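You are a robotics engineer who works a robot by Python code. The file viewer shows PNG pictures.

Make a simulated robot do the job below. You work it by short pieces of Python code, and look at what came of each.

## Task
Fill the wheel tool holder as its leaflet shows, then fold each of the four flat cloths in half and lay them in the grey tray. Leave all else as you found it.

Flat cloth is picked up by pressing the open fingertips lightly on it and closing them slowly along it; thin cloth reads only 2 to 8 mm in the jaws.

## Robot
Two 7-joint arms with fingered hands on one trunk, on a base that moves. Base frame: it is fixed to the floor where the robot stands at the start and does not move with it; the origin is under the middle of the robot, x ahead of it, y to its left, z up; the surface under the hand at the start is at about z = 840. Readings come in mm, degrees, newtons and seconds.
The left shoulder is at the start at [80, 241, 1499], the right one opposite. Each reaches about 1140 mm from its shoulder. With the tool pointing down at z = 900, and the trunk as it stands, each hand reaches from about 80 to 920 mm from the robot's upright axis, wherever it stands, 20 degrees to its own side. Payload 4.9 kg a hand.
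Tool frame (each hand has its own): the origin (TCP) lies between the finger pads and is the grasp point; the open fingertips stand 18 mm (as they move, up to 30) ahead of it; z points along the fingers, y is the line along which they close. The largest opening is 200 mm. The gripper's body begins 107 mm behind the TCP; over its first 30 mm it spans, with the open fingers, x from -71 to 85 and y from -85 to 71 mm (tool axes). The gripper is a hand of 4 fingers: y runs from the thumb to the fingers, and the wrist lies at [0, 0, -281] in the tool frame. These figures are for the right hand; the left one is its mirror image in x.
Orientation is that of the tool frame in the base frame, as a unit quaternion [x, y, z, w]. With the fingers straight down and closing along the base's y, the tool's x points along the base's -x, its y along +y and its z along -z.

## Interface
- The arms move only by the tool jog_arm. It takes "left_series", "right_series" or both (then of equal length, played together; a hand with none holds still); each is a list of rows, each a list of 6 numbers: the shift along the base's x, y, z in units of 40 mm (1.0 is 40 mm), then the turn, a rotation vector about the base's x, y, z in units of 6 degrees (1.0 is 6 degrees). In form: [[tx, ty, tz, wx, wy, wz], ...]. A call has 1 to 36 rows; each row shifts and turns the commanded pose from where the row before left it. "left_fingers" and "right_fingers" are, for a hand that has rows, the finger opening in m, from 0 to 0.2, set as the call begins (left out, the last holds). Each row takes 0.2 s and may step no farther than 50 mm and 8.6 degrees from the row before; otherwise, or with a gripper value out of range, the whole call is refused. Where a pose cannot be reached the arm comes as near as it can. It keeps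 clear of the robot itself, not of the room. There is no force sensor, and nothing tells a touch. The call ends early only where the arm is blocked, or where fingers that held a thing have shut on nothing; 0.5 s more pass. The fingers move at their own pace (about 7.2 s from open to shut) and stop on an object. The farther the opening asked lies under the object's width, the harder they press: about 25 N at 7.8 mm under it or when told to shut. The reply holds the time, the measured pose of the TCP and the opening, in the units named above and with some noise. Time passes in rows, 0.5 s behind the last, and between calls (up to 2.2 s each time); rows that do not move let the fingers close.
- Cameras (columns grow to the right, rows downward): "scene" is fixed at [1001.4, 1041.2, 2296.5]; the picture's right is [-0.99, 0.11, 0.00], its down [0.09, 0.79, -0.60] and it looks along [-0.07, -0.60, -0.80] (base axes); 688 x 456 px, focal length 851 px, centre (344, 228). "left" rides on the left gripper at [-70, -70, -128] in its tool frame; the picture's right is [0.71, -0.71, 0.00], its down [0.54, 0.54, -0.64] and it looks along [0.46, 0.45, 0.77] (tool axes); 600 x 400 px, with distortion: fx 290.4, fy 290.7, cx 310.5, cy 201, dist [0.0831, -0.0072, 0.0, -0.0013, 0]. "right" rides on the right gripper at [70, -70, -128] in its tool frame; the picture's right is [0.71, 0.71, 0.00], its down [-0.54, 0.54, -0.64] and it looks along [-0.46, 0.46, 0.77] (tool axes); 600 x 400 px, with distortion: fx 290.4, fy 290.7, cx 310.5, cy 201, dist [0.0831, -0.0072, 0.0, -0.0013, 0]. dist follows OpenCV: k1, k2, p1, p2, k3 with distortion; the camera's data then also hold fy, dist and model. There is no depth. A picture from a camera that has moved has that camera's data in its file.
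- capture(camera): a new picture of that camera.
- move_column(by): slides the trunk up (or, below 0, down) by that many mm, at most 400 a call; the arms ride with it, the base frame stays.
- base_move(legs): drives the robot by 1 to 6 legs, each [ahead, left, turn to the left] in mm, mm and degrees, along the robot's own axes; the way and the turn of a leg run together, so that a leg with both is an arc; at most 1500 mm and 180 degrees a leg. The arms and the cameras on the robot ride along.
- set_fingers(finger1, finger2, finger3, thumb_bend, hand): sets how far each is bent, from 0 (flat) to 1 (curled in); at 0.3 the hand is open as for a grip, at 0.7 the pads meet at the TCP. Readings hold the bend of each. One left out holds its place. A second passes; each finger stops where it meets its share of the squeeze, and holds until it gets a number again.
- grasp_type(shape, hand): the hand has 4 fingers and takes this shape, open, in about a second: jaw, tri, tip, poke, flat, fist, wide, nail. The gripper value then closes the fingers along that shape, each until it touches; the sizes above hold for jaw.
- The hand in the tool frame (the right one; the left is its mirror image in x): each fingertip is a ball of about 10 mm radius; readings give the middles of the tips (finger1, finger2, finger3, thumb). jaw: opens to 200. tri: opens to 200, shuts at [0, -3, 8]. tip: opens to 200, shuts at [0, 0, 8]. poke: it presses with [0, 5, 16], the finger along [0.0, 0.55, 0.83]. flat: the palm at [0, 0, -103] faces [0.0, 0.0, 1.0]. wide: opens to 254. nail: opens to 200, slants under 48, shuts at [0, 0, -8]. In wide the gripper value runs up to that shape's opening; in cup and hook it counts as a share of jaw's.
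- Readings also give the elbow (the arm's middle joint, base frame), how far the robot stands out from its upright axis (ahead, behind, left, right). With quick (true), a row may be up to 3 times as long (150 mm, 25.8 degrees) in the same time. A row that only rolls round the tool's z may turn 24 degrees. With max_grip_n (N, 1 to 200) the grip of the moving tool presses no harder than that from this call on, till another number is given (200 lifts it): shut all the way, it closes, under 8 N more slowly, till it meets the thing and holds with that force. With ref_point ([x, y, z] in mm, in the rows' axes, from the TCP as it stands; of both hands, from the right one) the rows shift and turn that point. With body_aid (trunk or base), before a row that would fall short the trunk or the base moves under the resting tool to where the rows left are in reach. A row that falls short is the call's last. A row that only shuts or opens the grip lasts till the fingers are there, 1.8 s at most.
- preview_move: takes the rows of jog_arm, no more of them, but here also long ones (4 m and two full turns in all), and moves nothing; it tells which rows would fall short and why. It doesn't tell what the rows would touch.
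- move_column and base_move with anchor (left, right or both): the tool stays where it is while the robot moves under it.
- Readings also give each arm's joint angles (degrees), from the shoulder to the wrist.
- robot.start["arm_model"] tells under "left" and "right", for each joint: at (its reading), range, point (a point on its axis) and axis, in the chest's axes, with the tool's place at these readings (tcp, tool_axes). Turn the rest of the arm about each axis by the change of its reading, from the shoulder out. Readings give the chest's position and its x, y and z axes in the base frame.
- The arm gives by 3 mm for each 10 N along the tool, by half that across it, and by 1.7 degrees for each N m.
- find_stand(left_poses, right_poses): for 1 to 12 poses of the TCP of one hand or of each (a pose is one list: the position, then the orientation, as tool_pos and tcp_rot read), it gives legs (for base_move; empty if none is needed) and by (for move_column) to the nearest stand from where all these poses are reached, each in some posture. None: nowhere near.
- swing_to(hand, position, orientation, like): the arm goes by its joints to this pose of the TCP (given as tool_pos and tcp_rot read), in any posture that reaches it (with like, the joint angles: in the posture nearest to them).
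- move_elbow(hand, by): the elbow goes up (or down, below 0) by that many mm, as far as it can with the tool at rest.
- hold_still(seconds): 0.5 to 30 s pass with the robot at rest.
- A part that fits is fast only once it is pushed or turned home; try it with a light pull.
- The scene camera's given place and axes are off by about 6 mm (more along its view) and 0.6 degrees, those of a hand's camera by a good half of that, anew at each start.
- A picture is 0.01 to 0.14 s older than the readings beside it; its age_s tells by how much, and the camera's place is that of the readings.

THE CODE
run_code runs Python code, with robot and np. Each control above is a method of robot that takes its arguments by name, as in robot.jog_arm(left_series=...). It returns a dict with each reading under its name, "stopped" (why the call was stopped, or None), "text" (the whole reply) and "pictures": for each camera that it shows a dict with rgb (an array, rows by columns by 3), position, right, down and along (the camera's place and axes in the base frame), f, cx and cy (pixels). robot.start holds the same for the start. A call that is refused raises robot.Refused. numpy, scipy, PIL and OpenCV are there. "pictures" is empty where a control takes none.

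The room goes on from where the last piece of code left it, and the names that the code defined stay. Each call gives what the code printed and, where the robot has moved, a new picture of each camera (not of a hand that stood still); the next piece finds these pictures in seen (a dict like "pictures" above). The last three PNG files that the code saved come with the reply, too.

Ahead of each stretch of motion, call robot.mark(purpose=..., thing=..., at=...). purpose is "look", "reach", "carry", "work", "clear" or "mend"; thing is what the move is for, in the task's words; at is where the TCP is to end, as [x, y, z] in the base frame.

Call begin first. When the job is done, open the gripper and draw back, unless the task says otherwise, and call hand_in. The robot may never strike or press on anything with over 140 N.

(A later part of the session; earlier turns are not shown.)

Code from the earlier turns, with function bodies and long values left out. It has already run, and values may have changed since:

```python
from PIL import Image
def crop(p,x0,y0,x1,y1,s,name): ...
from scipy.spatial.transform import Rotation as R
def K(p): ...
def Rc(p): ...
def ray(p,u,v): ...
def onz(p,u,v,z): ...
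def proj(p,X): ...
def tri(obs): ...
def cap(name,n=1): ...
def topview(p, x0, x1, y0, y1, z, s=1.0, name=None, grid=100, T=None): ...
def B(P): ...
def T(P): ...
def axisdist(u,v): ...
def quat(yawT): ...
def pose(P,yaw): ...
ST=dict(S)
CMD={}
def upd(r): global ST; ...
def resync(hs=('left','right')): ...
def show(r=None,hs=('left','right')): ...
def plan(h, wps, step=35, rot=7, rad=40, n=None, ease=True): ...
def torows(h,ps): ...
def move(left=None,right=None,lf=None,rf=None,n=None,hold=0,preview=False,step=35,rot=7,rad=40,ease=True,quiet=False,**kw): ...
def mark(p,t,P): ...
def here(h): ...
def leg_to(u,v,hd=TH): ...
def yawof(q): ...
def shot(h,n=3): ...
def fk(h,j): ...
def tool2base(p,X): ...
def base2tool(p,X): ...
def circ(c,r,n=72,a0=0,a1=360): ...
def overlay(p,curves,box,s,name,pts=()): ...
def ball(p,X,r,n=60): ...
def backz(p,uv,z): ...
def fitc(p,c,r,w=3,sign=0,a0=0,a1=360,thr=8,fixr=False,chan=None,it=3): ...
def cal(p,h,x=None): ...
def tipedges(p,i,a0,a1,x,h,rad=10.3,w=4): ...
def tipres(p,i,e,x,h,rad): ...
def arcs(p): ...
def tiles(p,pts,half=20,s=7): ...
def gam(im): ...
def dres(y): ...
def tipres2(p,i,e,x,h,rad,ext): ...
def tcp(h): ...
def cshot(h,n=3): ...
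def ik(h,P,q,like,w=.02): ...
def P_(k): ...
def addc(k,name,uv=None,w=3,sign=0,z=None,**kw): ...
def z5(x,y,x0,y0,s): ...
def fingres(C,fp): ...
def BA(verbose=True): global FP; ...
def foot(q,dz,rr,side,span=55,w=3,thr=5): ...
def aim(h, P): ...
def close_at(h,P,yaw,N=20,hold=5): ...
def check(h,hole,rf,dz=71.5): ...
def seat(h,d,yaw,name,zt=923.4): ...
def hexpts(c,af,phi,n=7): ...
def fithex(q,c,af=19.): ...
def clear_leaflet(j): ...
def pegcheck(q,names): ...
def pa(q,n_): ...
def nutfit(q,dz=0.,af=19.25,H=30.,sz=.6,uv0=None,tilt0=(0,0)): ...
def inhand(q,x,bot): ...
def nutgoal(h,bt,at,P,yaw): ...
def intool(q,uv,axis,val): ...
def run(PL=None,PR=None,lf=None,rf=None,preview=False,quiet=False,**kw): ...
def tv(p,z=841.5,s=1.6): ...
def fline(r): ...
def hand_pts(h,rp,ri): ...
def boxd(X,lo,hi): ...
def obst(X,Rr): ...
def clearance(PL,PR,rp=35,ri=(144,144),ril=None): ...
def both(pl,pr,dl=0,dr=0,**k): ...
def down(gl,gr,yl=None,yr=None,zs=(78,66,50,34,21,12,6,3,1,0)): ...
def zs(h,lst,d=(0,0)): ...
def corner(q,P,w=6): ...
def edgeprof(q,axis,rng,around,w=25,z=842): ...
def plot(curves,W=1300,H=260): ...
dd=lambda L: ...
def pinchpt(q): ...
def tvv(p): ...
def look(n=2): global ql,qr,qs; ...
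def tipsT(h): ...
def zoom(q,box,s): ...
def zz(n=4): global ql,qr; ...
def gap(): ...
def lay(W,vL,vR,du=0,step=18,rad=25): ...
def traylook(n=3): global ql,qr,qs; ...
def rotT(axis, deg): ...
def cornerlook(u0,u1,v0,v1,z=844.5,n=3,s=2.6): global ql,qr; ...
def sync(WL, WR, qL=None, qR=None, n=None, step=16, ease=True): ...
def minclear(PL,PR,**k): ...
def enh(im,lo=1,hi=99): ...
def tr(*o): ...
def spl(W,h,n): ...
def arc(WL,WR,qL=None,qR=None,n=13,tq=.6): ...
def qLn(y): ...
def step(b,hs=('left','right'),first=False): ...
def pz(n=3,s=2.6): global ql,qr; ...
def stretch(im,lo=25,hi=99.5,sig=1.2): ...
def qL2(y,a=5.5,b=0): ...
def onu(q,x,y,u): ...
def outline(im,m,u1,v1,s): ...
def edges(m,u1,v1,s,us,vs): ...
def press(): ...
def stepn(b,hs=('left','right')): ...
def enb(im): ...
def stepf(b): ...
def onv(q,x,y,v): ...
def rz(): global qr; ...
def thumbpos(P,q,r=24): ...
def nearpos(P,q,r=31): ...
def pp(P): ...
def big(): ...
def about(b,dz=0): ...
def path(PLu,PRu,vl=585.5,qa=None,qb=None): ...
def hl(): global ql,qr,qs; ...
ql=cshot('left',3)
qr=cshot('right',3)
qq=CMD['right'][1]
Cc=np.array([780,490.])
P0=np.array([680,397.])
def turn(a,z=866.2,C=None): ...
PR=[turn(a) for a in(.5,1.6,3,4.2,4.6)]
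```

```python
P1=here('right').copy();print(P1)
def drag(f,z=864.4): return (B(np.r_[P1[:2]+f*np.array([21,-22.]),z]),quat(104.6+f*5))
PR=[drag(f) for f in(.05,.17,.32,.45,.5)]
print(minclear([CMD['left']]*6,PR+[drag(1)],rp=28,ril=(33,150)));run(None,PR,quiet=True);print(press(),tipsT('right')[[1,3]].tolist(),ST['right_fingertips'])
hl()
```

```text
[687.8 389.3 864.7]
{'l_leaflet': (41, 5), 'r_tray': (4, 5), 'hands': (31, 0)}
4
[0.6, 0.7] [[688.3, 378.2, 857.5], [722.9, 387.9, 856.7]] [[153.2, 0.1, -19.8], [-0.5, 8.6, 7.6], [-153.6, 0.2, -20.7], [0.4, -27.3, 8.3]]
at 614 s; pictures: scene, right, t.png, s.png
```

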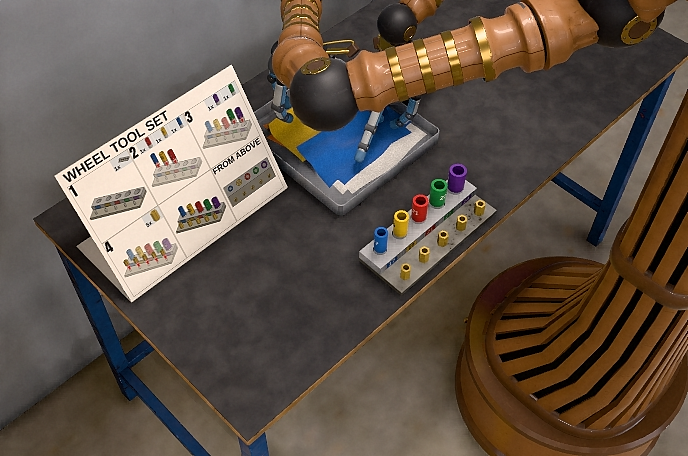

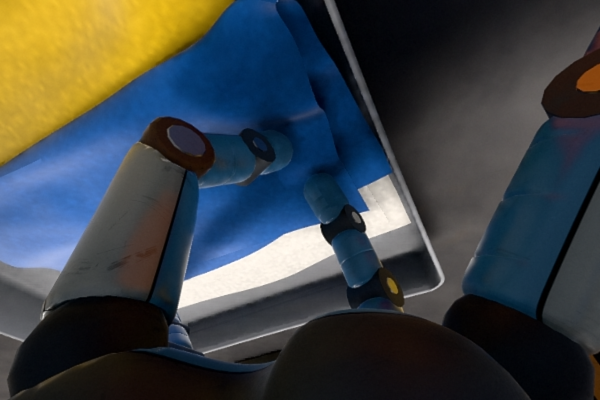

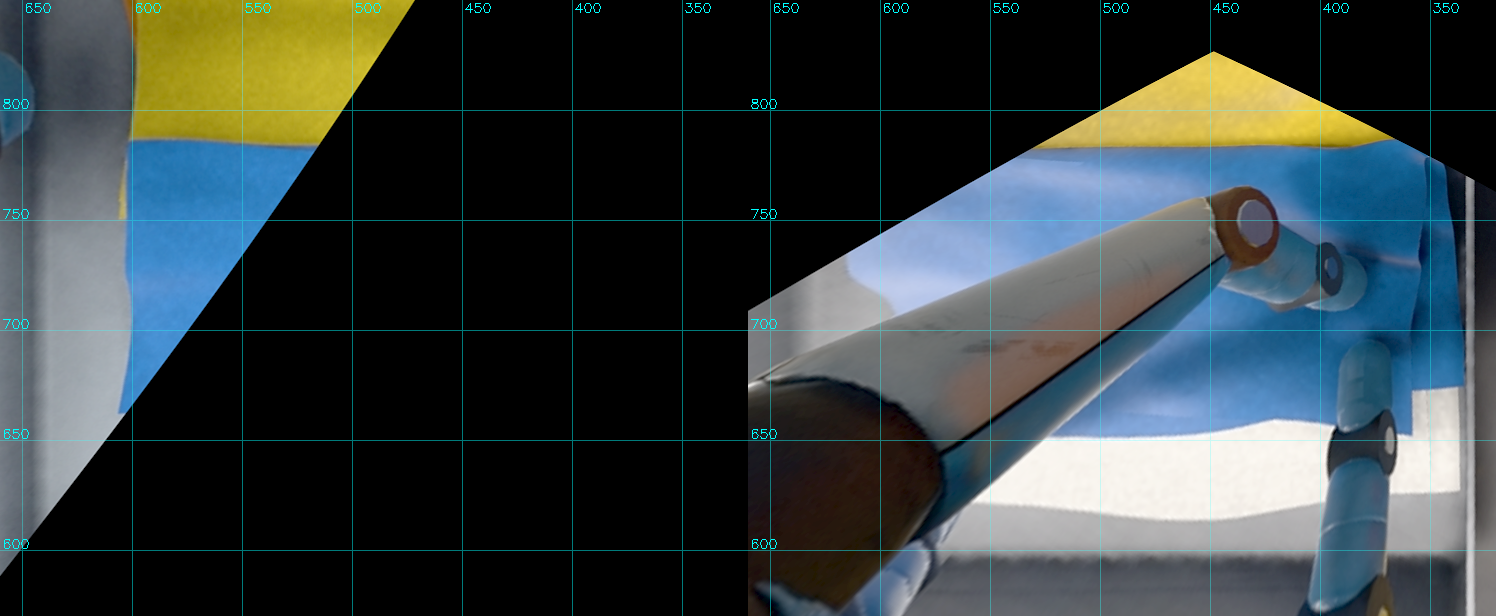

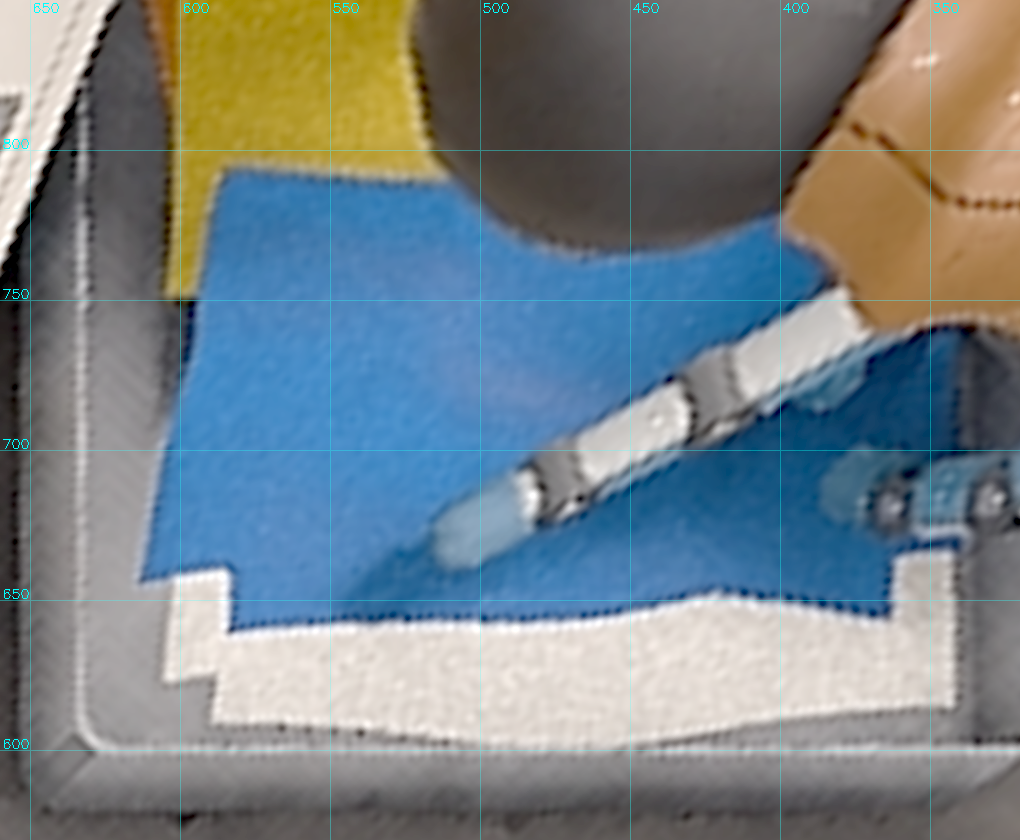

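```python
for h,ri in(('left',(33,150)),('right',(144,144))):
    P,Rr=hand_pts(h,30,ri);print(h,P.shape);print(np.c_[P,Rr].round(0).astype(int).tolist())
print(ST['right_bend'],ST['left_bend'],ST['left_fingertips'])
```

```text
left (80, 3)
[[0, 57, -112, 12], [0, 59, -99, 12], [0, 62, -86, 12], [0, 64, -73, 12], [0, 66, -60, 12], [0, 68, -47, 12], [0, 68, -47, 12], [0, 65, -40, 12], [0, 61, -32, 12], [0, 58, -25, 12], [0, 54, -17, 12], [0, 51, -10, 12], [0, 51, -10, 11], [0, 47, -6, 11], [0, 42, -3, 11], [0, 38, 1, 11], [0, 34, 4, 11], [0, 30, 8, 11], [0, -57, -112, 12], [0, -59, -99, 12], [0, -62, -86, 12], [0, -64, -73, 12], [0, -66, -60, 12], [0, -68, -47, 12], [0, -68, -47, 12], [0, -65, -40, 12], [0, -61, -32, 12], [0, -58, -25, 12], [0, -54, -17, 12], [0, -51, -10, 12], [0, -51, -10, 11], [0, -47, -6, 11], [0, -42, -3, 11], [0, -38, 1, 11], [0, -34, 4, 11], [0, -30, 8, 11], [57, 0, -112, 12], [60, 0, -99, 12], [62, 0, -86, 12], [65, 0, -74, 12], [67, 0, -61, 12], [70, 0, -48, 12], [70, 0, -48, 12], [67, 0, -40, 12], [63, 0, -33, 12], [60, 0, -25, 12], [57, 0, -18, 12], [53, 0, -10, 12], [53, 0, -10, 11], [49, 0, -7, 11], [45, 0, -3, 11], [41, 0, 1, 11], [37, 0, 4, 11], [33, 0, 8, 11], [-57, 0, -112, 12], [-65, 0, -102, 12], [-74, 0, -92, 12], [-82, 0, -83, 12], [-91, 0, -73, 12], [-99, 0, -63, 12], [-99, 0, -63, 12], [-104, 0, -57, 12], [-110, 0, -51, 12], [-115, 0, -44, 12], [-121, 0, -38, 12], [-126, 0, -32, 12], [-126, 0, -32, 11], [-130, 0, -28, 11], [-133, 0, -24, 11], [-137, 0, -19, 11], [-140, 0, -15, 11], [-144, 0, -11, 11], [0, 0, -140, 58], [0, 0, -170, 50], [0, 0, -210, 45], [0, 0, -245, 48], [0, 0, -281, 52], [-76, -76, -136, 22], [-58, -58, -160, 14], [-41, -41, -185, 14]]
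right (80, 3)
[[0, 57, -112, 12], [0, 59, -99, 12], [0, 62, -86, 12], [0, 64, -73, 12], [0, 66, -60, 12], [0, 68, -47, 12], [0, 68, -47, 12], [0, 65, -40, 12], [0, 61, -32, 12], [0, 58, -25, 12], [0, 54, -17, 12], [0, 51, -10, 12], [0, 51, -10, 11], [0, 47, -6, 11], [0, 42, -3, 11], [0, 38, 1, 11], [0, 34, 4, 11], [0, 30, 8, 11], [0, -57, -112, 12], [0, -59, -99, 12], [0, -62, -86, 12], [0, -64, -73, 12], [0, -66, -60, 12], [0, -68, -47, 12], [0, -68, -47, 12], [0, -65, -40, 12], [0, -61, -32, 12], [0, -58, -25, 12], [0, -54, -17, 12], [0, -51, -10, 12], [0, -51, -10, 11], [0, -47, -6, 11], [0, -42, -3, 11], [0, -38, 1, 11], [0, -34, 4, 11], [0, -30, 8, 11], [57, 0, -112, 12], [65, 0, -102, 12], [74, 0, -92, 12], [82, 0, -83, 12], [91, 0, -73, 12], [99, 0, -63, 12], [99, 0, -63, 12], [104, 0, -57, 12], [110, 0, -51, 12], [115, 0, -44, 12], [121, 0, -38, 12], [126, 0, -32, 12], [126, 0, -32, 11], [130, 0, -28, 11], [133, 0, -24, 11], [137, 0, -19, 11], [140, 0, -15, 11], [144, 0, -11, 11], [-57, 0, -112, 12], [-65, 0, -102, 12], [-74, 0, -92, 12], [-82, 0, -83, 12], [-91, 0, -73, 12], [-99, 0, -63, 12], [-99, 0, -63, 12], [-104, 0, -57, 12], [-110, 0, -51, 12], [-115, 0, -44, 12], [-121, 0, -38, 12], [-126, 0, -32, 12], [-126, 0, -32, 11], [-130, 0, -28, 11], [-133, 0, -24, 11], [-137, 0, -19, 11], [-140, 0, -15, 11], [-144, 0, -11, 11], [0, 0, -140, 58], [0, 0, -170, 50], [0, 0, -210, 45], [0, 0, -245, 48], [0, 0, -281, 52], [76, -76, -136, 22], [58, -58, -160, 14], [41, -41, -185, 14]]
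[0.0, 0.7, 0.0, 0.63] [0.0, 0.63, 0.61, 0.69] [[-149.6, 0.3, -17.5], [0.1, 26.8, 7.9], [32.2, 0.4, 7.5], [-0.3, -12.0, 8.1]]
at 614 s; pictures: none, as the robot has not moved
```

```python
def pts(h,rs):
    P=[];Rr=[]
    for d,r in zip(((0,1),(0,-1),(1,0),(-1,0)),rs):
        L=fline(r)
        for k in range(3):
            for t in np.linspace(0,1,6):
                a=L[k]+(L[k+1]-L[k])*t;P.append([d[0]*a[0],d[1]*a[0],a[1]]);Rr.append(12 if k<2 else 11)
    P0_,R0_=hand_pts(h,30,(144,144));return np.vstack([P,P0_[-8:]]),np.r_[Rr,R0_[-8:]]
ML=pts('left',(27,12,33,150));MR=pts('right',(10,27,150,150))
def clr(a,b):
    W=[(T(x[1].apply(M[0])+x[0]),M[1]) for x,M in((a,ML),(b,MR))]
    o={'hands':(np.linalg.norm(W[0][0][:,None]-W[1][0][None],axis=2)-W[0][1][:,None]-W[1][1][None]).min()}
    for n,w_ in zip('lr',W):
        for k,v in obst(*w_).items(): o[n+k]=v
    return {k:round(float(v)) for k,v in o.items() if v<40}
def posefor(tipT,q,tool): return (B(np.array(tipT,float))-q.apply(tool),q)
TH_L=[-0.3,-12,8.1];F2_R=[-.5,9.5,7.7]
def qR2(y,a=0,b=0): # a>0 lifts finger3, b>0 lowers thumb
    q=quat(y);return q*R.from_rotvec(np.radians([b,-a,0]))
def tipsof(p,h): return T(p[1].apply(np.array(ST[h+'_fingertips']))+p[0]).round(0).tolist()
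print(tipsof(posefor((680,400,857),qR2(125,4,-5),F2_R),'right'))
for yl,al,bl,yr,ar in[(-70,0,-10,120,3),(-65,0,-10,115,2),(-60,0,-10,110,0),(-60,0,-10,120,3),(-100,5.5,-8,88,0),(-97,5.5,-8,85,0),(-105,4,-8,90,0)]:
    a=posefor((647,577,856),qL2(yl,al,bl),TH_L)
    b0=posefor((675,402,857),qR2(yr,ar),F2_R);b1=posefor((699,374,857),qR2(yr,ar),F2_R)
    print((yl,al,bl,yr,ar),clr(a,b0),clr(a,b1),tipsof(a,'left'))
```

```text
[[778.0, 279.0, 873.0], [681.0, 401.0, 857.0], [604.0, 531.0, 895.0], [710.0, 420.0, 853.0]]
(-70, 0, -10, 120, 3) {'hands': 3, 'ltray': 0, 'rtray': 13} {'hands': 6, 'ltray': 0, 'rtray': 11} [[705.0, 439.0, 883.0], [683.0, 590.0, 863.0], [647.0, 612.0, 859.0], [647.0, 577.0, 856.0]]
(-65, 0, -10, 115, 2) {'hands': 5, 'ltray': 2, 'rtray': 24} {'hands': 5, 'ltray': 2, 'rtray': 13} [[717.0, 445.0, 883.0], [681.0, 593.0, 863.0], [644.0, 612.0, 859.0], [647.0, 577.0, 856.0]]
(-60, 0, -10, 110, 0) {'hands': 3, 'ltray': 3, 'rtray': 32} {'hands': 5, 'ltray': 3, 'rtray': 17} [[728.0, 452.0, 883.0], [680.0, 596.0, 863.0], [641.0, 611.0, 859.0], [647.0, 577.0, 856.0]]
(-60, 0, -10, 120, 3) {'hands': 3, 'ltray': 3, 'rtray': 13} {'hands': 23, 'ltray': 3, 'rtray': 11} [[728.0, 452.0, 883.0], [680.0, 596.0, 863.0], [641.0, 611.0, 859.0], [647.0, 577.0, 856.0]]
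(-100, 5.5, -8, 88, 0) {'hands': 2, 'ltray': 6, 'rtray': 37} {'hands': 27, 'ltray': 6, 'rtray': 25} [[631.0, 426.0, 869.0], [685.0, 571.0, 862.0], [664.0, 607.0, 861.0], [647.0, 577.0, 856.0]]
(-97, 5.5, -8, 85, 0) {'hands': 3, 'ltray': 5, 'rtray': 37} {'hands': 32, 'ltray': 5, 'rtray': 22} [[639.0, 426.0, 869.0], [685.0, 573.0, 862.0], [663.0, 608.0, 861.0], [647.0, 577.0, 856.0]]
(-105, 4, -8, 90, 0) {'hands': -1, 'ltray': 6, 'rtray': 37} {'hands': 22, 'ltray': 6, 'rtray': 28} [[618.0, 429.0, 873.0], [684.0, 567.0, 862.0], [667.0, 605.0, 861.0], [647.0, 577.0, 856.0]]
at 614 s; pictures: none, as the robot has not moved
```

```python
res=[]
for yl in(-65,-55,-45,-35,-25):
  for al in(-3,0,3):
    for bl in(-8,-12,-16):
      a=posefor((647,572,856),qL2(yl,al,bl),TH_L);tp=np.array(tipsof(a,'left'))
      if tp[2,2]<858.5 or tp[0,2]<880: continue
      for yr in(75,82,90,97,104):
        c=[clr(a,posefor(P,qR2(yr,0,-2),F2_R)) for P in((672,398,857),(698,370,857))]
        m=min(min(x.values()) for x in c);res.append((m,yl,al,bl,yr,c,tp.tolist()))
res.sort(key=lambda x:-x[0])
for r_ in res[:12]: print(r_)
```

```text
(2, -65, 0, -16, 75, [{'hands': 4, 'ltray': 2, 'rtray': 35}, {'hands': 19, 'ltray': 2, 'rtray': 7}], [[714.0, 439.0, 884.0], [681.0, 588.0, 867.0], [644.0, 606.0, 860.0], [647.0, 572.0, 856.0]])
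(0, -55, 0, -12, 104, [{'hands': 6, 'ltray': 9, 'rtray': 38}, {'hands': 0, 'ltray': 9, 'rtray': 17}], [[738.0, 454.0, 884.0], [678.0, 594.0, 864.0], [638.0, 606.0, 859.0], [647.0, 572.0, 856.0]])
(0, -45, 0, -16, 97, [{'hands': 0, 'ltray': 9, 'rtray': 37}, {'hands': 1, 'ltray': 9, 'rtray': 20}], [[756.0, 470.0, 884.0], [673.0, 599.0, 867.0], [632.0, 603.0, 860.0], [647.0, 572.0, 856.0]])
(-1, -65, 0, -12, 75, [{'hands': -1, 'ltray': 6, 'rtray': 35}, {'hands': 16, 'ltray': 6, 'rtray': 7}], [[716.0, 440.0, 884.0], [681.0, 588.0, 864.0], [644.0, 607.0, 859.0], [647.0, 572.0, 856.0]])
(-2, -45, 0, -16, 104, [{'hands': -2, 'ltray': 9, 'rtray': 38}, {'hands': 12, 'ltray': 9, 'rtray': 17}], [[756.0, 470.0, 884.0], [673.0, 599.0, 867.0], [632.0, 603.0, 860.0], [647.0, 572.0, 856.0]])
(-3, -45, 0, -12, 97, [{'hands': -3, 'ltray': 11, 'rtray': 37}, {'hands': 6, 'ltray': 11, 'rtray': 20}], [[757.0, 471.0, 884.0], [674.0, 599.0, 864.0], [633.0, 603.0, 859.0], [647.0, 572.0, 856.0]])
(-4, -45, 0, -12, 104, [{'hands': -4, 'ltray': 11, 'rtray': 38}, {'hands': 16, 'ltray': 11, 'rtray': 17}], [[757.0, 471.0, 884.0], [674.0, 599.0, 864.0], [633.0, 603.0, 859.0], [647.0, 572.0, 856.0]])
(-5, -65, 0, -16, 82, [{'hands': -5, 'ltray': 2, 'rtray': 37}, {'hands': 9, 'ltray': 2, 'rtray': 15}], [[714.0, 439.0, 884.0], [681.0, 588.0, 867.0], [644.0, 606.0, 860.0], [647.0, 572.0, 856.0]])
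(-5, -55, 0, -16, 104, [{'hands': 0, 'ltray': 5, 'rtray': 38}, {'hands': -5, 'ltray': 5, 'rtray': 17}], [[737.0, 452.0, 884.0], [677.0, 594.0, 867.0], [638.0, 605.0, 860.0], [647.0, 572.0, 856.0]])
(-5, -45, 0, -12, 90, [{'hands': -1, 'ltray': 11, 'rtray': 37}, {'hands': -5, 'ltray': 11, 'rtray': 24}], [[757.0, 471.0, 884.0], [674.0, 599.0, 864.0], [633.0, 603.0, 859.0], [647.0, 572.0, 856.0]])
(-9, -65, 0, -12, 82, [{'hands': -9, 'ltray': 6, 'rtray': 37}, {'hands': 6, 'ltray': 6, 'rtray': 15}], [[716.0, 440.0, 884.0], [681.0, 588.0, 864.0], [644.0, 607.0, 859.0], [647.0, 572.0, 856.0]])
(-9, -45, 0, -16, 90, [{'hands': -2, 'ltray': 9, 'rtray': 37}, {'hands': -9, 'ltray': 9, 'rtray': 24}], [[756.0, 470.0, 884.0], [673.0, 599.0, 867.0], [632.0, 603.0, 860.0], [647.0, 572.0, 856.0]])
at 614 s; pictures: none, as the robot has not moved
```

```python
MR=pts('right',(10,27,150,33));res=[]
for yl in(-65,-55,-45,-35):
  for al in(0,2):
    for bl in(-10,-14):
      a=posefor((647,572,856),qL2(yl,al,bl),TH_L);tp=np.array(tipsof(a,'left'))
      if tp[2,2]<858.5 or tp[0,2]<878: continue
      for yr in(82,90,97,104):
       for ar in(0,4,7):
        c=[clr(a,posefor(P,qR2(yr,ar,-2),F2_R)) for P in((672,398,857),(698,370,857))]
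        m=min(min(x.values()) for x in c);res.append((m,min(x.get('hands',40) for x in c),yl,al,bl,yr,ar,c,tp.tolist()))
res.sort(key=lambda x:(-x[0],-x[1]))
for r_ in res[:14]: print(r_)
```

```text
(12, 21, -55, 2, -10, 104, 7, [{'hands': 21, 'ltray': 12, 'rtray': 35}, {'hands': 29, 'ltray': 12, 'rtray': 13}], [[740.0, 454.0, 878.0], [678.0, 594.0, 863.0], [638.0, 605.0, 860.0], [647.0, 572.0, 856.0]])
(12, 17, -55, 2, -10, 97, 7, [{'hands': 17, 'ltray': 12, 'rtray': 37}, {'hands': 26, 'ltray': 12, 'rtray': 17}], [[740.0, 454.0, 878.0], [678.0, 594.0, 863.0], [638.0, 605.0, 860.0], [647.0, 572.0, 856.0]])
(12, 15, -55, 2, -10, 97, 4, [{'hands': 15, 'ltray': 12, 'rtray': 37}, {'hands': 22, 'ltray': 12, 'rtray': 18}], [[740.0, 454.0, 878.0], [678.0, 594.0, 863.0], [638.0, 605.0, 860.0], [647.0, 572.0, 856.0]])
(12, 15, -55, 2, -10, 104, 4, [{'hands': 15, 'ltray': 12, 'rtray': 36}, {'hands': 25, 'ltray': 12, 'rtray': 15}], [[740.0, 454.0, 878.0], [678.0, 594.0, 863.0], [638.0, 605.0, 860.0], [647.0, 572.0, 856.0]])
(12, 12, -55, 2, -10, 90, 7, [{'hands': 12, 'ltray': 12, 'rtray': 36}, {'hands': 24, 'ltray': 12, 'rtray': 20}], [[740.0, 454.0, 878.0], [678.0, 594.0, 863.0], [638.0, 605.0, 860.0], [647.0, 572.0, 856.0]])
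(11, 12, -45, 0, -10, 82, 7, [{'hands': 12, 'ltray': 11, 'rtray': 36}, {'ltray': 11, 'rtray': 12}], [[758.0, 472.0, 883.0], [674.0, 599.0, 863.0], [633.0, 604.0, 859.0], [647.0, 572.0, 856.0]])
(11, 12, -45, 0, -10, 90, 7, [{'hands': 12, 'ltray': 11, 'rtray': 36}, {'ltray': 11, 'rtray': 20}], [[758.0, 472.0, 883.0], [674.0, 599.0, 863.0], [633.0, 604.0, 859.0], [647.0, 572.0, 856.0]])
(11, 11, -45, 0, -10, 97, 7, [{'hands': 11, 'ltray': 11, 'rtray': 37}, {'ltray': 11, 'rtray': 17}], [[758.0, 472.0, 883.0], [674.0, 599.0, 863.0], [633.0, 604.0, 859.0], [647.0, 572.0, 856.0]])
(10, 23, -55, 0, -10, 104, 7, [{'hands': 23, 'ltray': 10, 'rtray': 35}, {'hands': 28, 'ltray': 10, 'rtray': 13}], [[739.0, 454.0, 883.0], [678.0, 594.0, 863.0], [638.0, 606.0, 859.0], [647.0, 572.0, 856.0]])
(10, 20, -55, 0, -10, 104, 4, [{'hands': 20, 'ltray': 10, 'rtray': 36}, {'hands': 25, 'ltray': 10, 'rtray': 15}], [[739.0, 454.0, 883.0], [678.0, 594.0, 863.0], [638.0, 606.0, 859.0], [647.0, 572.0, 856.0]])
(10, 17, -55, 0, -10, 97, 7, [{'hands': 17, 'ltray': 10, 'rtray': 37}, {'hands': 25, 'ltray': 10, 'rtray': 17}], [[739.0, 454.0, 883.0], [678.0, 594.0, 863.0], [638.0, 606.0, 859.0], [647.0, 572.0, 856.0]])
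(10, 15, -55, 0, -10, 97, 4, [{'hands': 15, 'ltray': 10, 'rtray': 37}, {'hands': 21, 'ltray': 10, 'rtray': 18}], [[739.0, 454.0, 883.0], [678.0, 594.0, 863.0], [638.0, 606.0, 859.0], [647.0, 572.0, 856.0]])
(10, 13, -55, 0, -10, 97, 0, [{'hands': 13, 'ltray': 10, 'rtray': 37}, {'hands': 17, 'ltray': 10, 'rtray': 20}], [[739.0, 454.0, 883.0], [678.0, 594.0, 863.0], [638.0, 606.0, 859.0], [647.0, 572.0, 856.0]])
(10, 12, -55, 0, -10, 90, 7, [{'hands': 12, 'ltray': 10, 'rtray': 36}, {'hands': 23, 'ltray': 10, 'rtray': 20}], [[739.0, 454.0, 883.0], [678.0, 594.0, 863.0], [638.0, 606.0, 859.0], [647.0, 572.0, 856.0]])
at 614 s; pictures: none, as the robot has not moved
```

```python
P2=here('right').copy();print(P2)
mark('mend','blue cloth',[684,393,890])
PR=[(B(np.r_[P2[:2]+f*np.array([-10,3.]),864.4]),quat(107.1-2*f)) for f in(.15,.45,.8,1)]
PR+=[(B(np.array([688.3,381.3,869])),quat(105)),(B(np.array([687.5,384,879])),qR2(103,2.5,-1)),(B(np.array([685,391,888])),qR2(101,4.5,-2)),(B(np.array([684,393,890])),qR2(100,5,-2))]
MR=pts('right',(10,27,150,150));print([clr(CMD['left'],b) for b in PR])
run(None,PR,quiet=True)
upd(robot.set_fingers(finger3=.61,hand='right'));print(ST['right_bend'],ST['right_fingertips'])
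MR=pts('right',(10,27,150,33));hl()
```

```text
[698.3 378.3 864.4]
[{'hands': 38, 'rtray': 21}, {'hands': 38, 'rtray': 22}, {'hands': 38, 'rtray': 24}, {'hands': 38, 'rtray': 25}, {'hands': 38, 'rtray': 26}, {'rtray': 31}, {}, {}]
[0.0, 0.7, 0.21, 0.63] [[153.2, 0.1, -19.8], [-0.5, 8.6, 7.6], [-122.3, -0.4, 1.8], [0.4, -27.3, 8.3]]
at 618 s; pictures: scene, right, t.png, s.png
```

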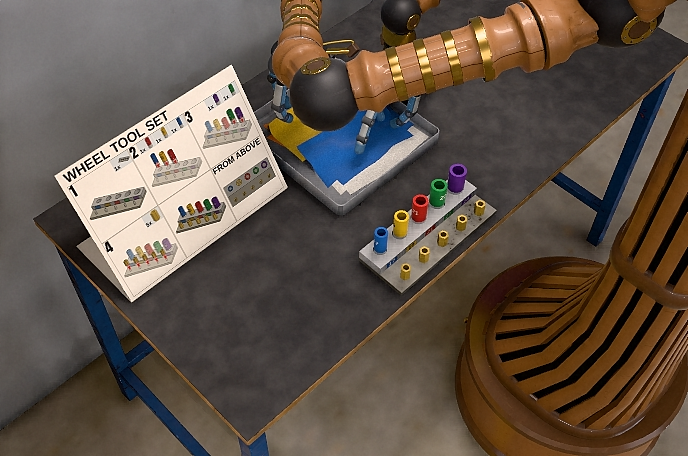

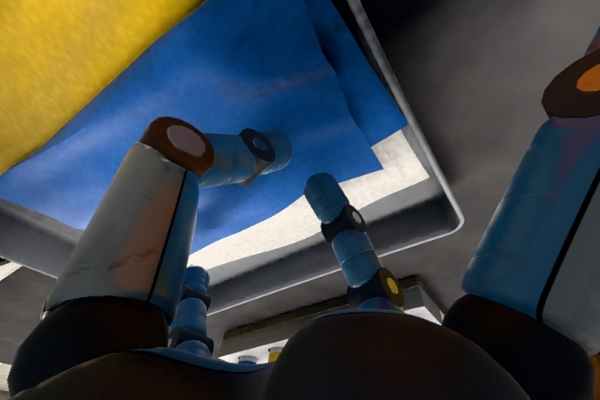

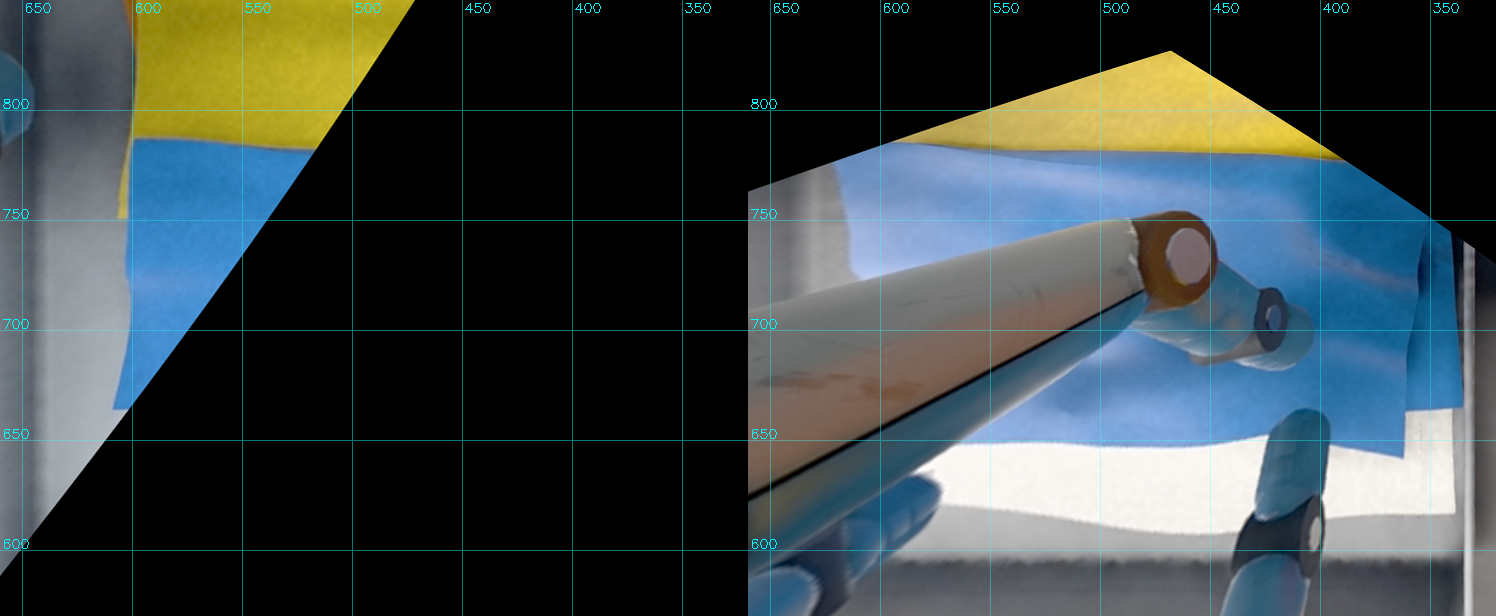

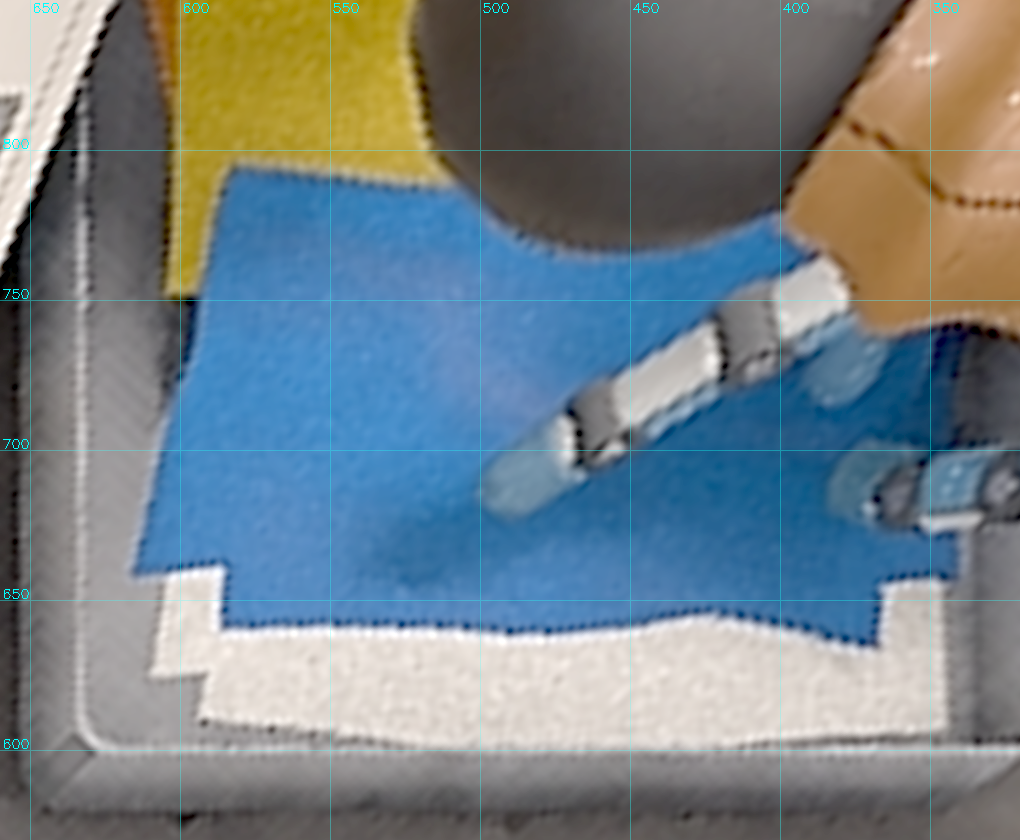

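```python
qP=qL2(-54,.5,-10)
aH=posefor((650,567,878),qP,TH_L);print(T(aH[0]))
mark('mend','blue cloth',T(aH[0])-[0,0,22])
l0=here('left').copy();e=T(aH[0])
WL=[l0+[-25,0,-8],np.array([715,582,955.]),np.array([676,579,918.]),e]
PL,_=arc(WL,[here('right')]*4,qP,None,n=13,tq=.6)
MRx=pts('right',(10,27,150,100));MR0=MR
for i,a in enumerate(PL):
    MR=MRx if i<6 else MR0;print(i,T(a[0]).round(0),clr(a,CMD['right']))
MR=MR0;run(PL,None,preview=True)
```

```text
[658.3 573.3 888.1]
0 [779. 584. 986.] {}
1 [773. 584. 985.] {'hands': 40}
2 [764. 584. 982.] {'hands': 35}
3 [753. 584. 978.] {'hands': 30}
4 [739. 583. 970.] {'hands': 24}
5 [723. 582. 961.] {'hands': 18}
6 [707. 582. 949.] {'hands': 12}
7 [692. 581. 935.] {'hands': 9}
8 [679. 579. 921.] {'hands': 11, 'ltray': 40}
9 [669. 578. 909.] {'hands': 14, 'ltray': 33}
10 [663. 576. 898.] {'hands': 17, 'ltray': 28}
11 [660. 574. 891.] {'hands': 19, 'ltray': 24}
12 [658. 573. 888.] {'hands': 20, 'ltray': 23}
every row is in reach
left fingertips at the last pose, as now bent (base frame): [[815.0, -311.0, 904.0], [885.0, -175.0, 885.0], [869.0, -137.0, 881.0], [849.0, -165.0, 879.0]]
at 618 s; pictures: scene
```

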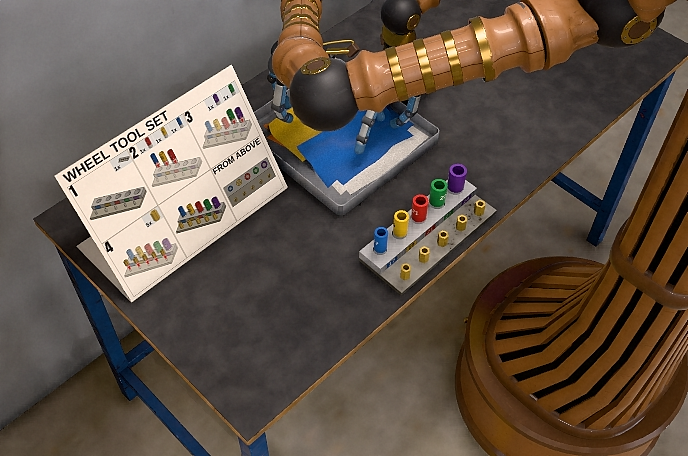

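```python
WL=[l0+[-25,6,-10],np.array([715,597,952.]),np.array([674,591,916.]),e]
PL,_=arc(WL,[here('right')]*4,qP,None,n=15,tq=.6)
out=[]
for i,a in enumerate(PL):
    MR=pts('right',(10,27,150,120 if i<5 else 100 if i<9 else 70));out.append(clr(a,CMD['right']))
MR=MR0;print(out)
if min(min(list(o.values())+[40]) for o in out)>=10:
    run(PL,None,quiet=True);print(ST['right_bend'],tipsT('left').tolist());hl()
    Image.fromarray(zoom(ql,(180,60,460,280),4)).save('a.png')
```

```text
[{}, {}, {'hands': 39}, {'hands': 38}, {'hands': 35}, {'hands': 33}, {'hands': 30}, {'hands': 26}, {'hands': 22}, {'hands': 23, 'ltray': 33}, {'hands': 23, 'ltray': 27}, {'hands': 22, 'ltray': 25}, {'hands': 21, 'ltray': 23}, {'hands': 17, 'ltray': 23}, {'hands': 14, 'ltray': 23}]
[0.0, 0.7, 0.61, 0.63] [[746.3, 450.7, 904.5], [683.0, 589.9, 885.1], [643.0, 600.6, 881.2], [652.3, 567.2, 878.2]]
at 621 s; pictures: scene, left, t.png, s.png, a.png
```

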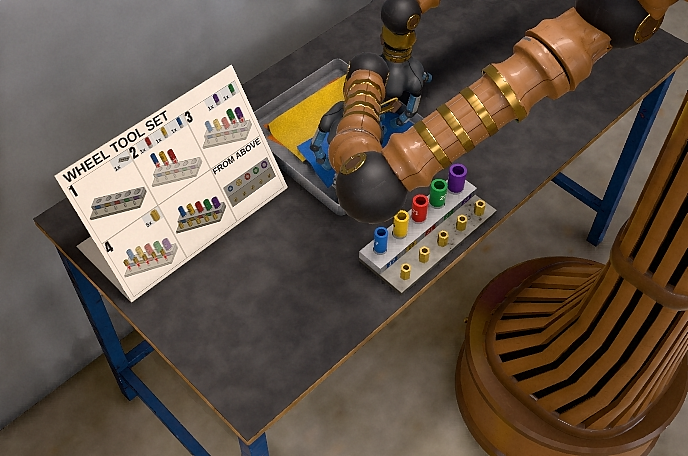

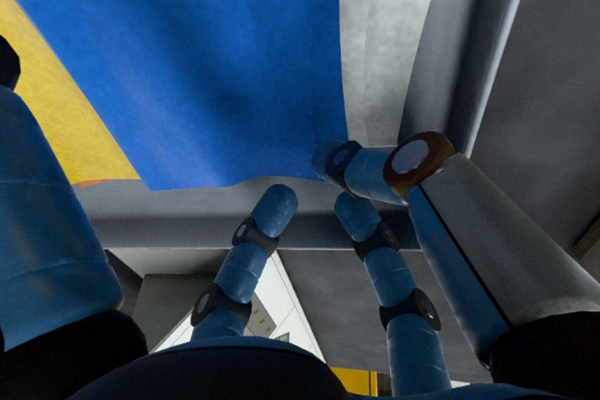

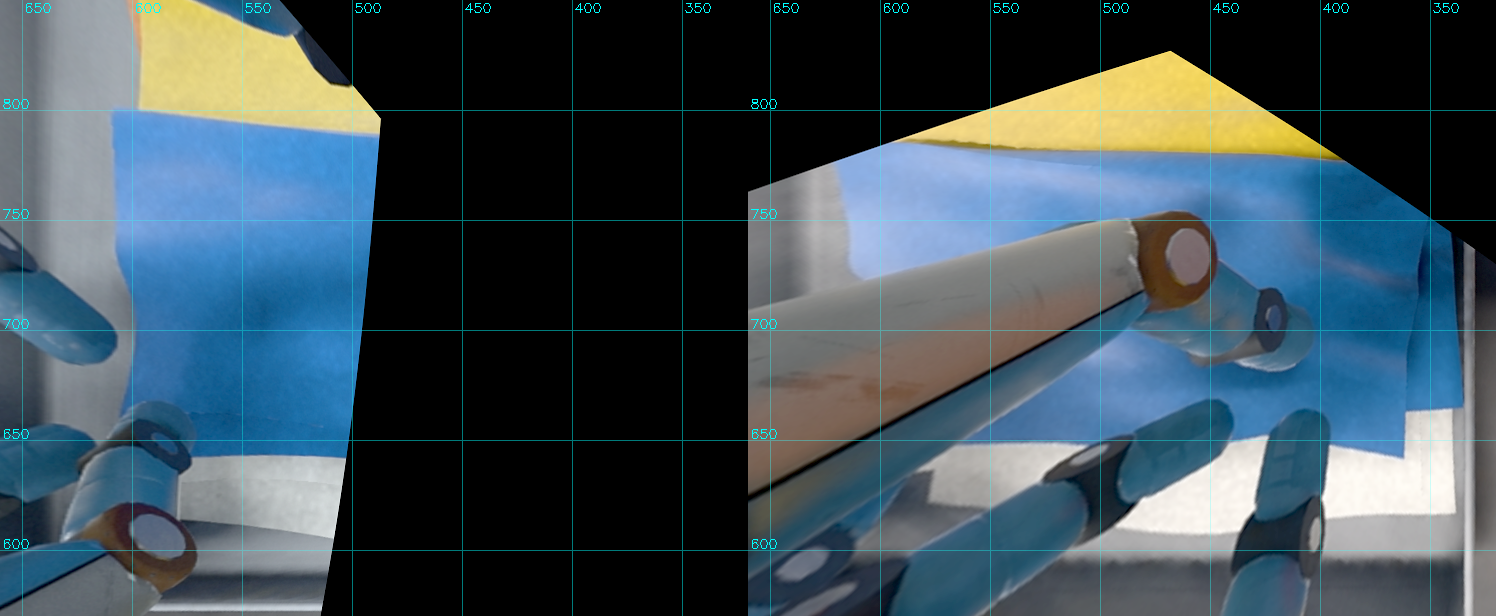

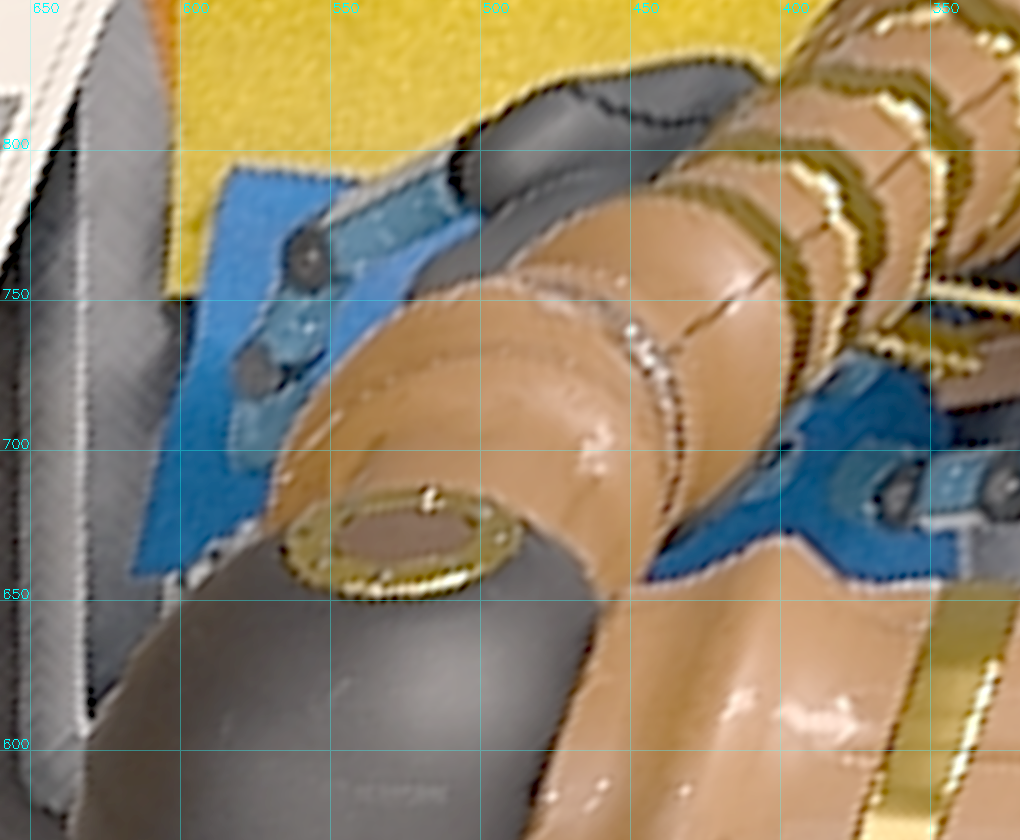

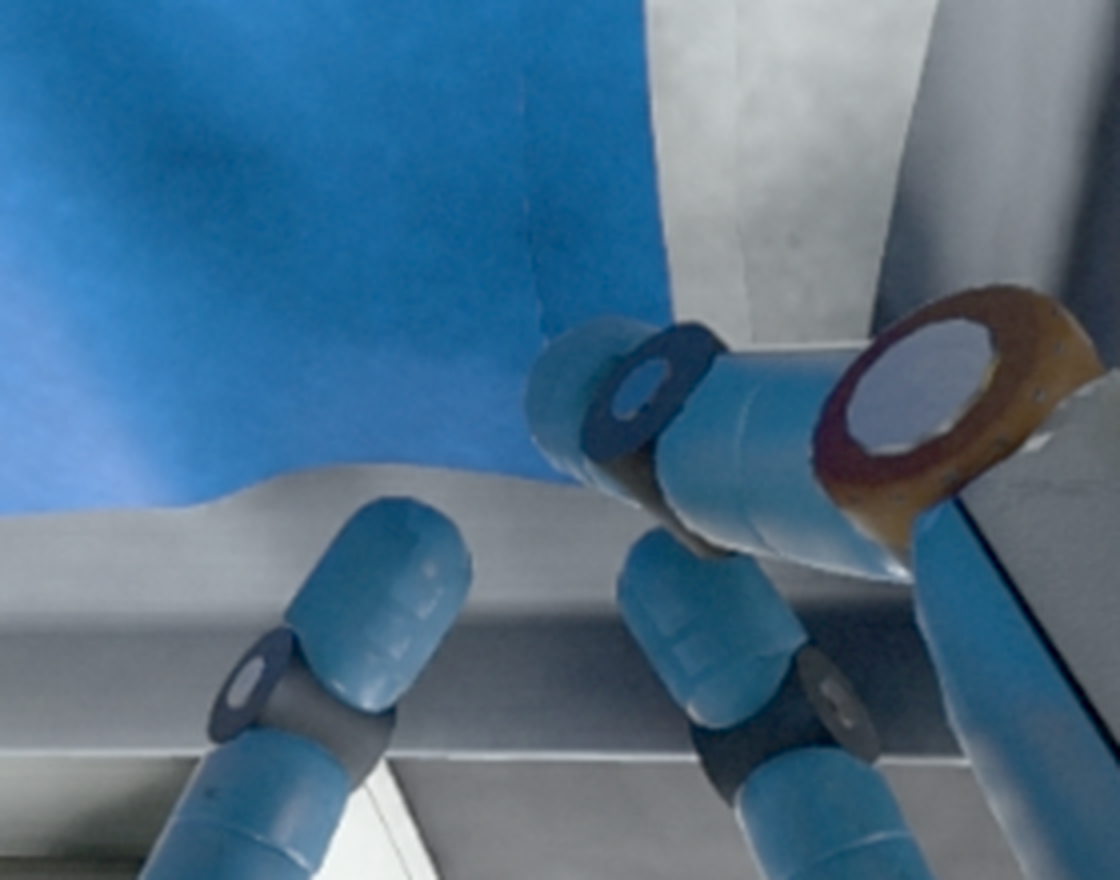

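```python
qD=qR2(100,5,-2);F2_R=[-.5,8.6,7.6]
def LP(z,u=645.5,v=566): return posefor((u,v,z),qP,TH_L)
def RP(u,v,z,y=100): return posefor((u,v,z),qR2(y,5,-2),F2_R)
PL=[LP(875,648.5,566.7),LP(868,646),LP(861),LP(857.2),LP(855.6)]
PR=[RP(674,393,879),RP(673,393,871),RP(672,393,863),RP(672,393,858.8),RP(672,393,857)]
print([clr(a,b) for a,b in zip(PL,PR)],clr(PL[-1],RP(697,365,857,104)))
run(PL,PR,quiet=True);print(press(),tipsT('left').tolist(),tipsT('right').tolist(),ST['left_fingertips'],ST['right_fingertips'])
```

```text
[{'hands': 20, 'ltray': 22}, {'hands': 18, 'ltray': 18}, {'hands': 19, 'ltray': 14, 'rtray': 40}, {'hands': 19, 'ltray': 11, 'rtray': 38}, {'hands': 19, 'ltray': 10, 'rtray': 37}] {'hands': 27, 'ltray': 10, 'rtray': 9}
[0.9, 1.1] [[741.7, 449.0, 882.8], [678.4, 588.2, 863.4], [638.5, 598.9, 859.5], [648.0, 565.6, 856.6]] [[707.6, 243.5, 871.7], [671.3, 394.9, 858.1], [674.2, 428.8, 859.2], [706.7, 400.4, 856.1]] [[-149.6, 0.3, -17.5], [0.1, 26.8, 7.9], [32.2, 0.4, 7.5], [-0.4, -11.7, 8.1]] [[153.2, 0.1, -19.8], [-0.5, 8.6, 7.6], [-33.3, -0.2, 9.0], [0.4, -27.3, 8.3]]
at 622 s; pictures: scene, right, left
```

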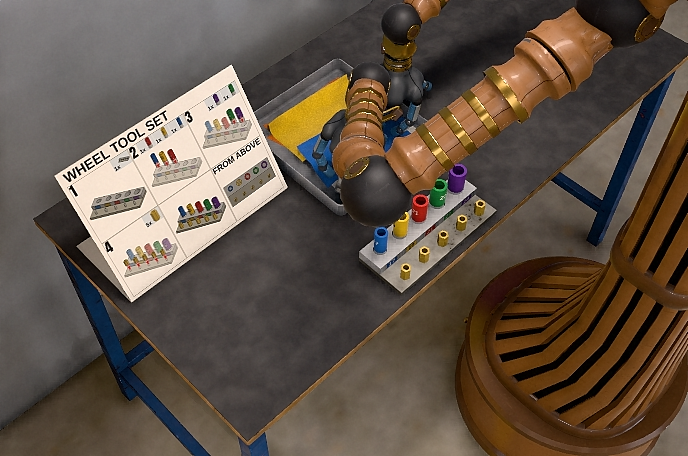

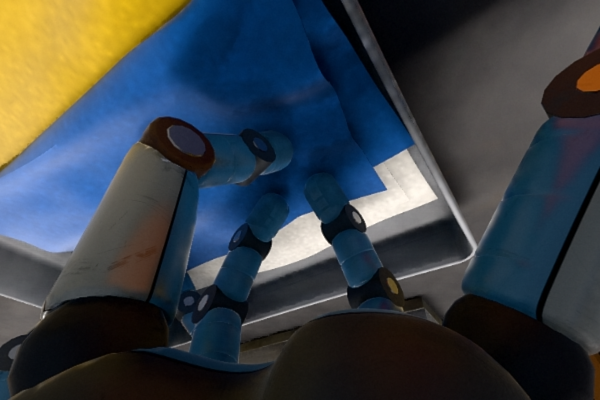

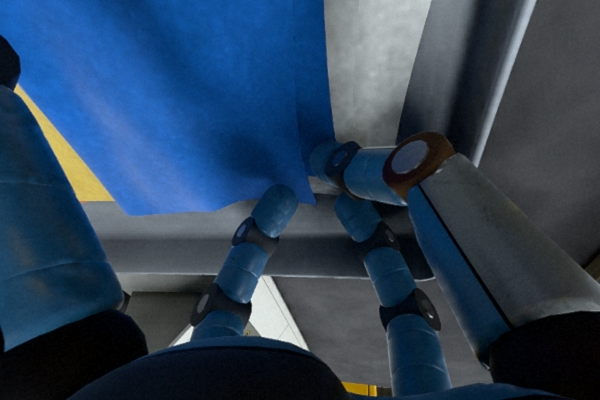

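```python
def RP(u,v,z,y=100): return posefor((u,v,z),qR2(y,5,1.0),F2_R)
run([LP(854.8),LP(854.3)],[RP(672,393,856.9),RP(672,393,856.8)],quiet=True);print(press(),tipsT('left')[3].tolist(),tipsT('right')[1:].tolist())
def DR(f,z=856.8): return RP(672+24*f,393-28*f,z,100+4*f)
mark('mend','blue cloth',T(DR(1)[0]))
PR=[DR(f) for f in(.04,.13,.24,.33,.37)]
run(None,PR,quiet=True);print(press(),tipsT('left')[3].tolist(),tipsT('right')[1:].tolist())
hl();Image.fromarray(np.hstack([zoom(ql,(180,0,420,240),3.2),zoom(qr,(220,30,460,270),3.2)])).save('a.png')
```

```text
[1.7, 0.7] [648.7, 566.3, 857.7] [[670.2, 395.1, 857.6], [673.1, 429.0, 859.0], [705.7, 400.7, 857.3]]
[1.7, 0.5] [648.8, 566.3, 857.7] [[679.5, 384.5, 857.3], [681.6, 418.4, 858.9], [714.8, 390.8, 857.1]]
at 624 s; pictures: scene, right, t.png, s.png, a.png
```

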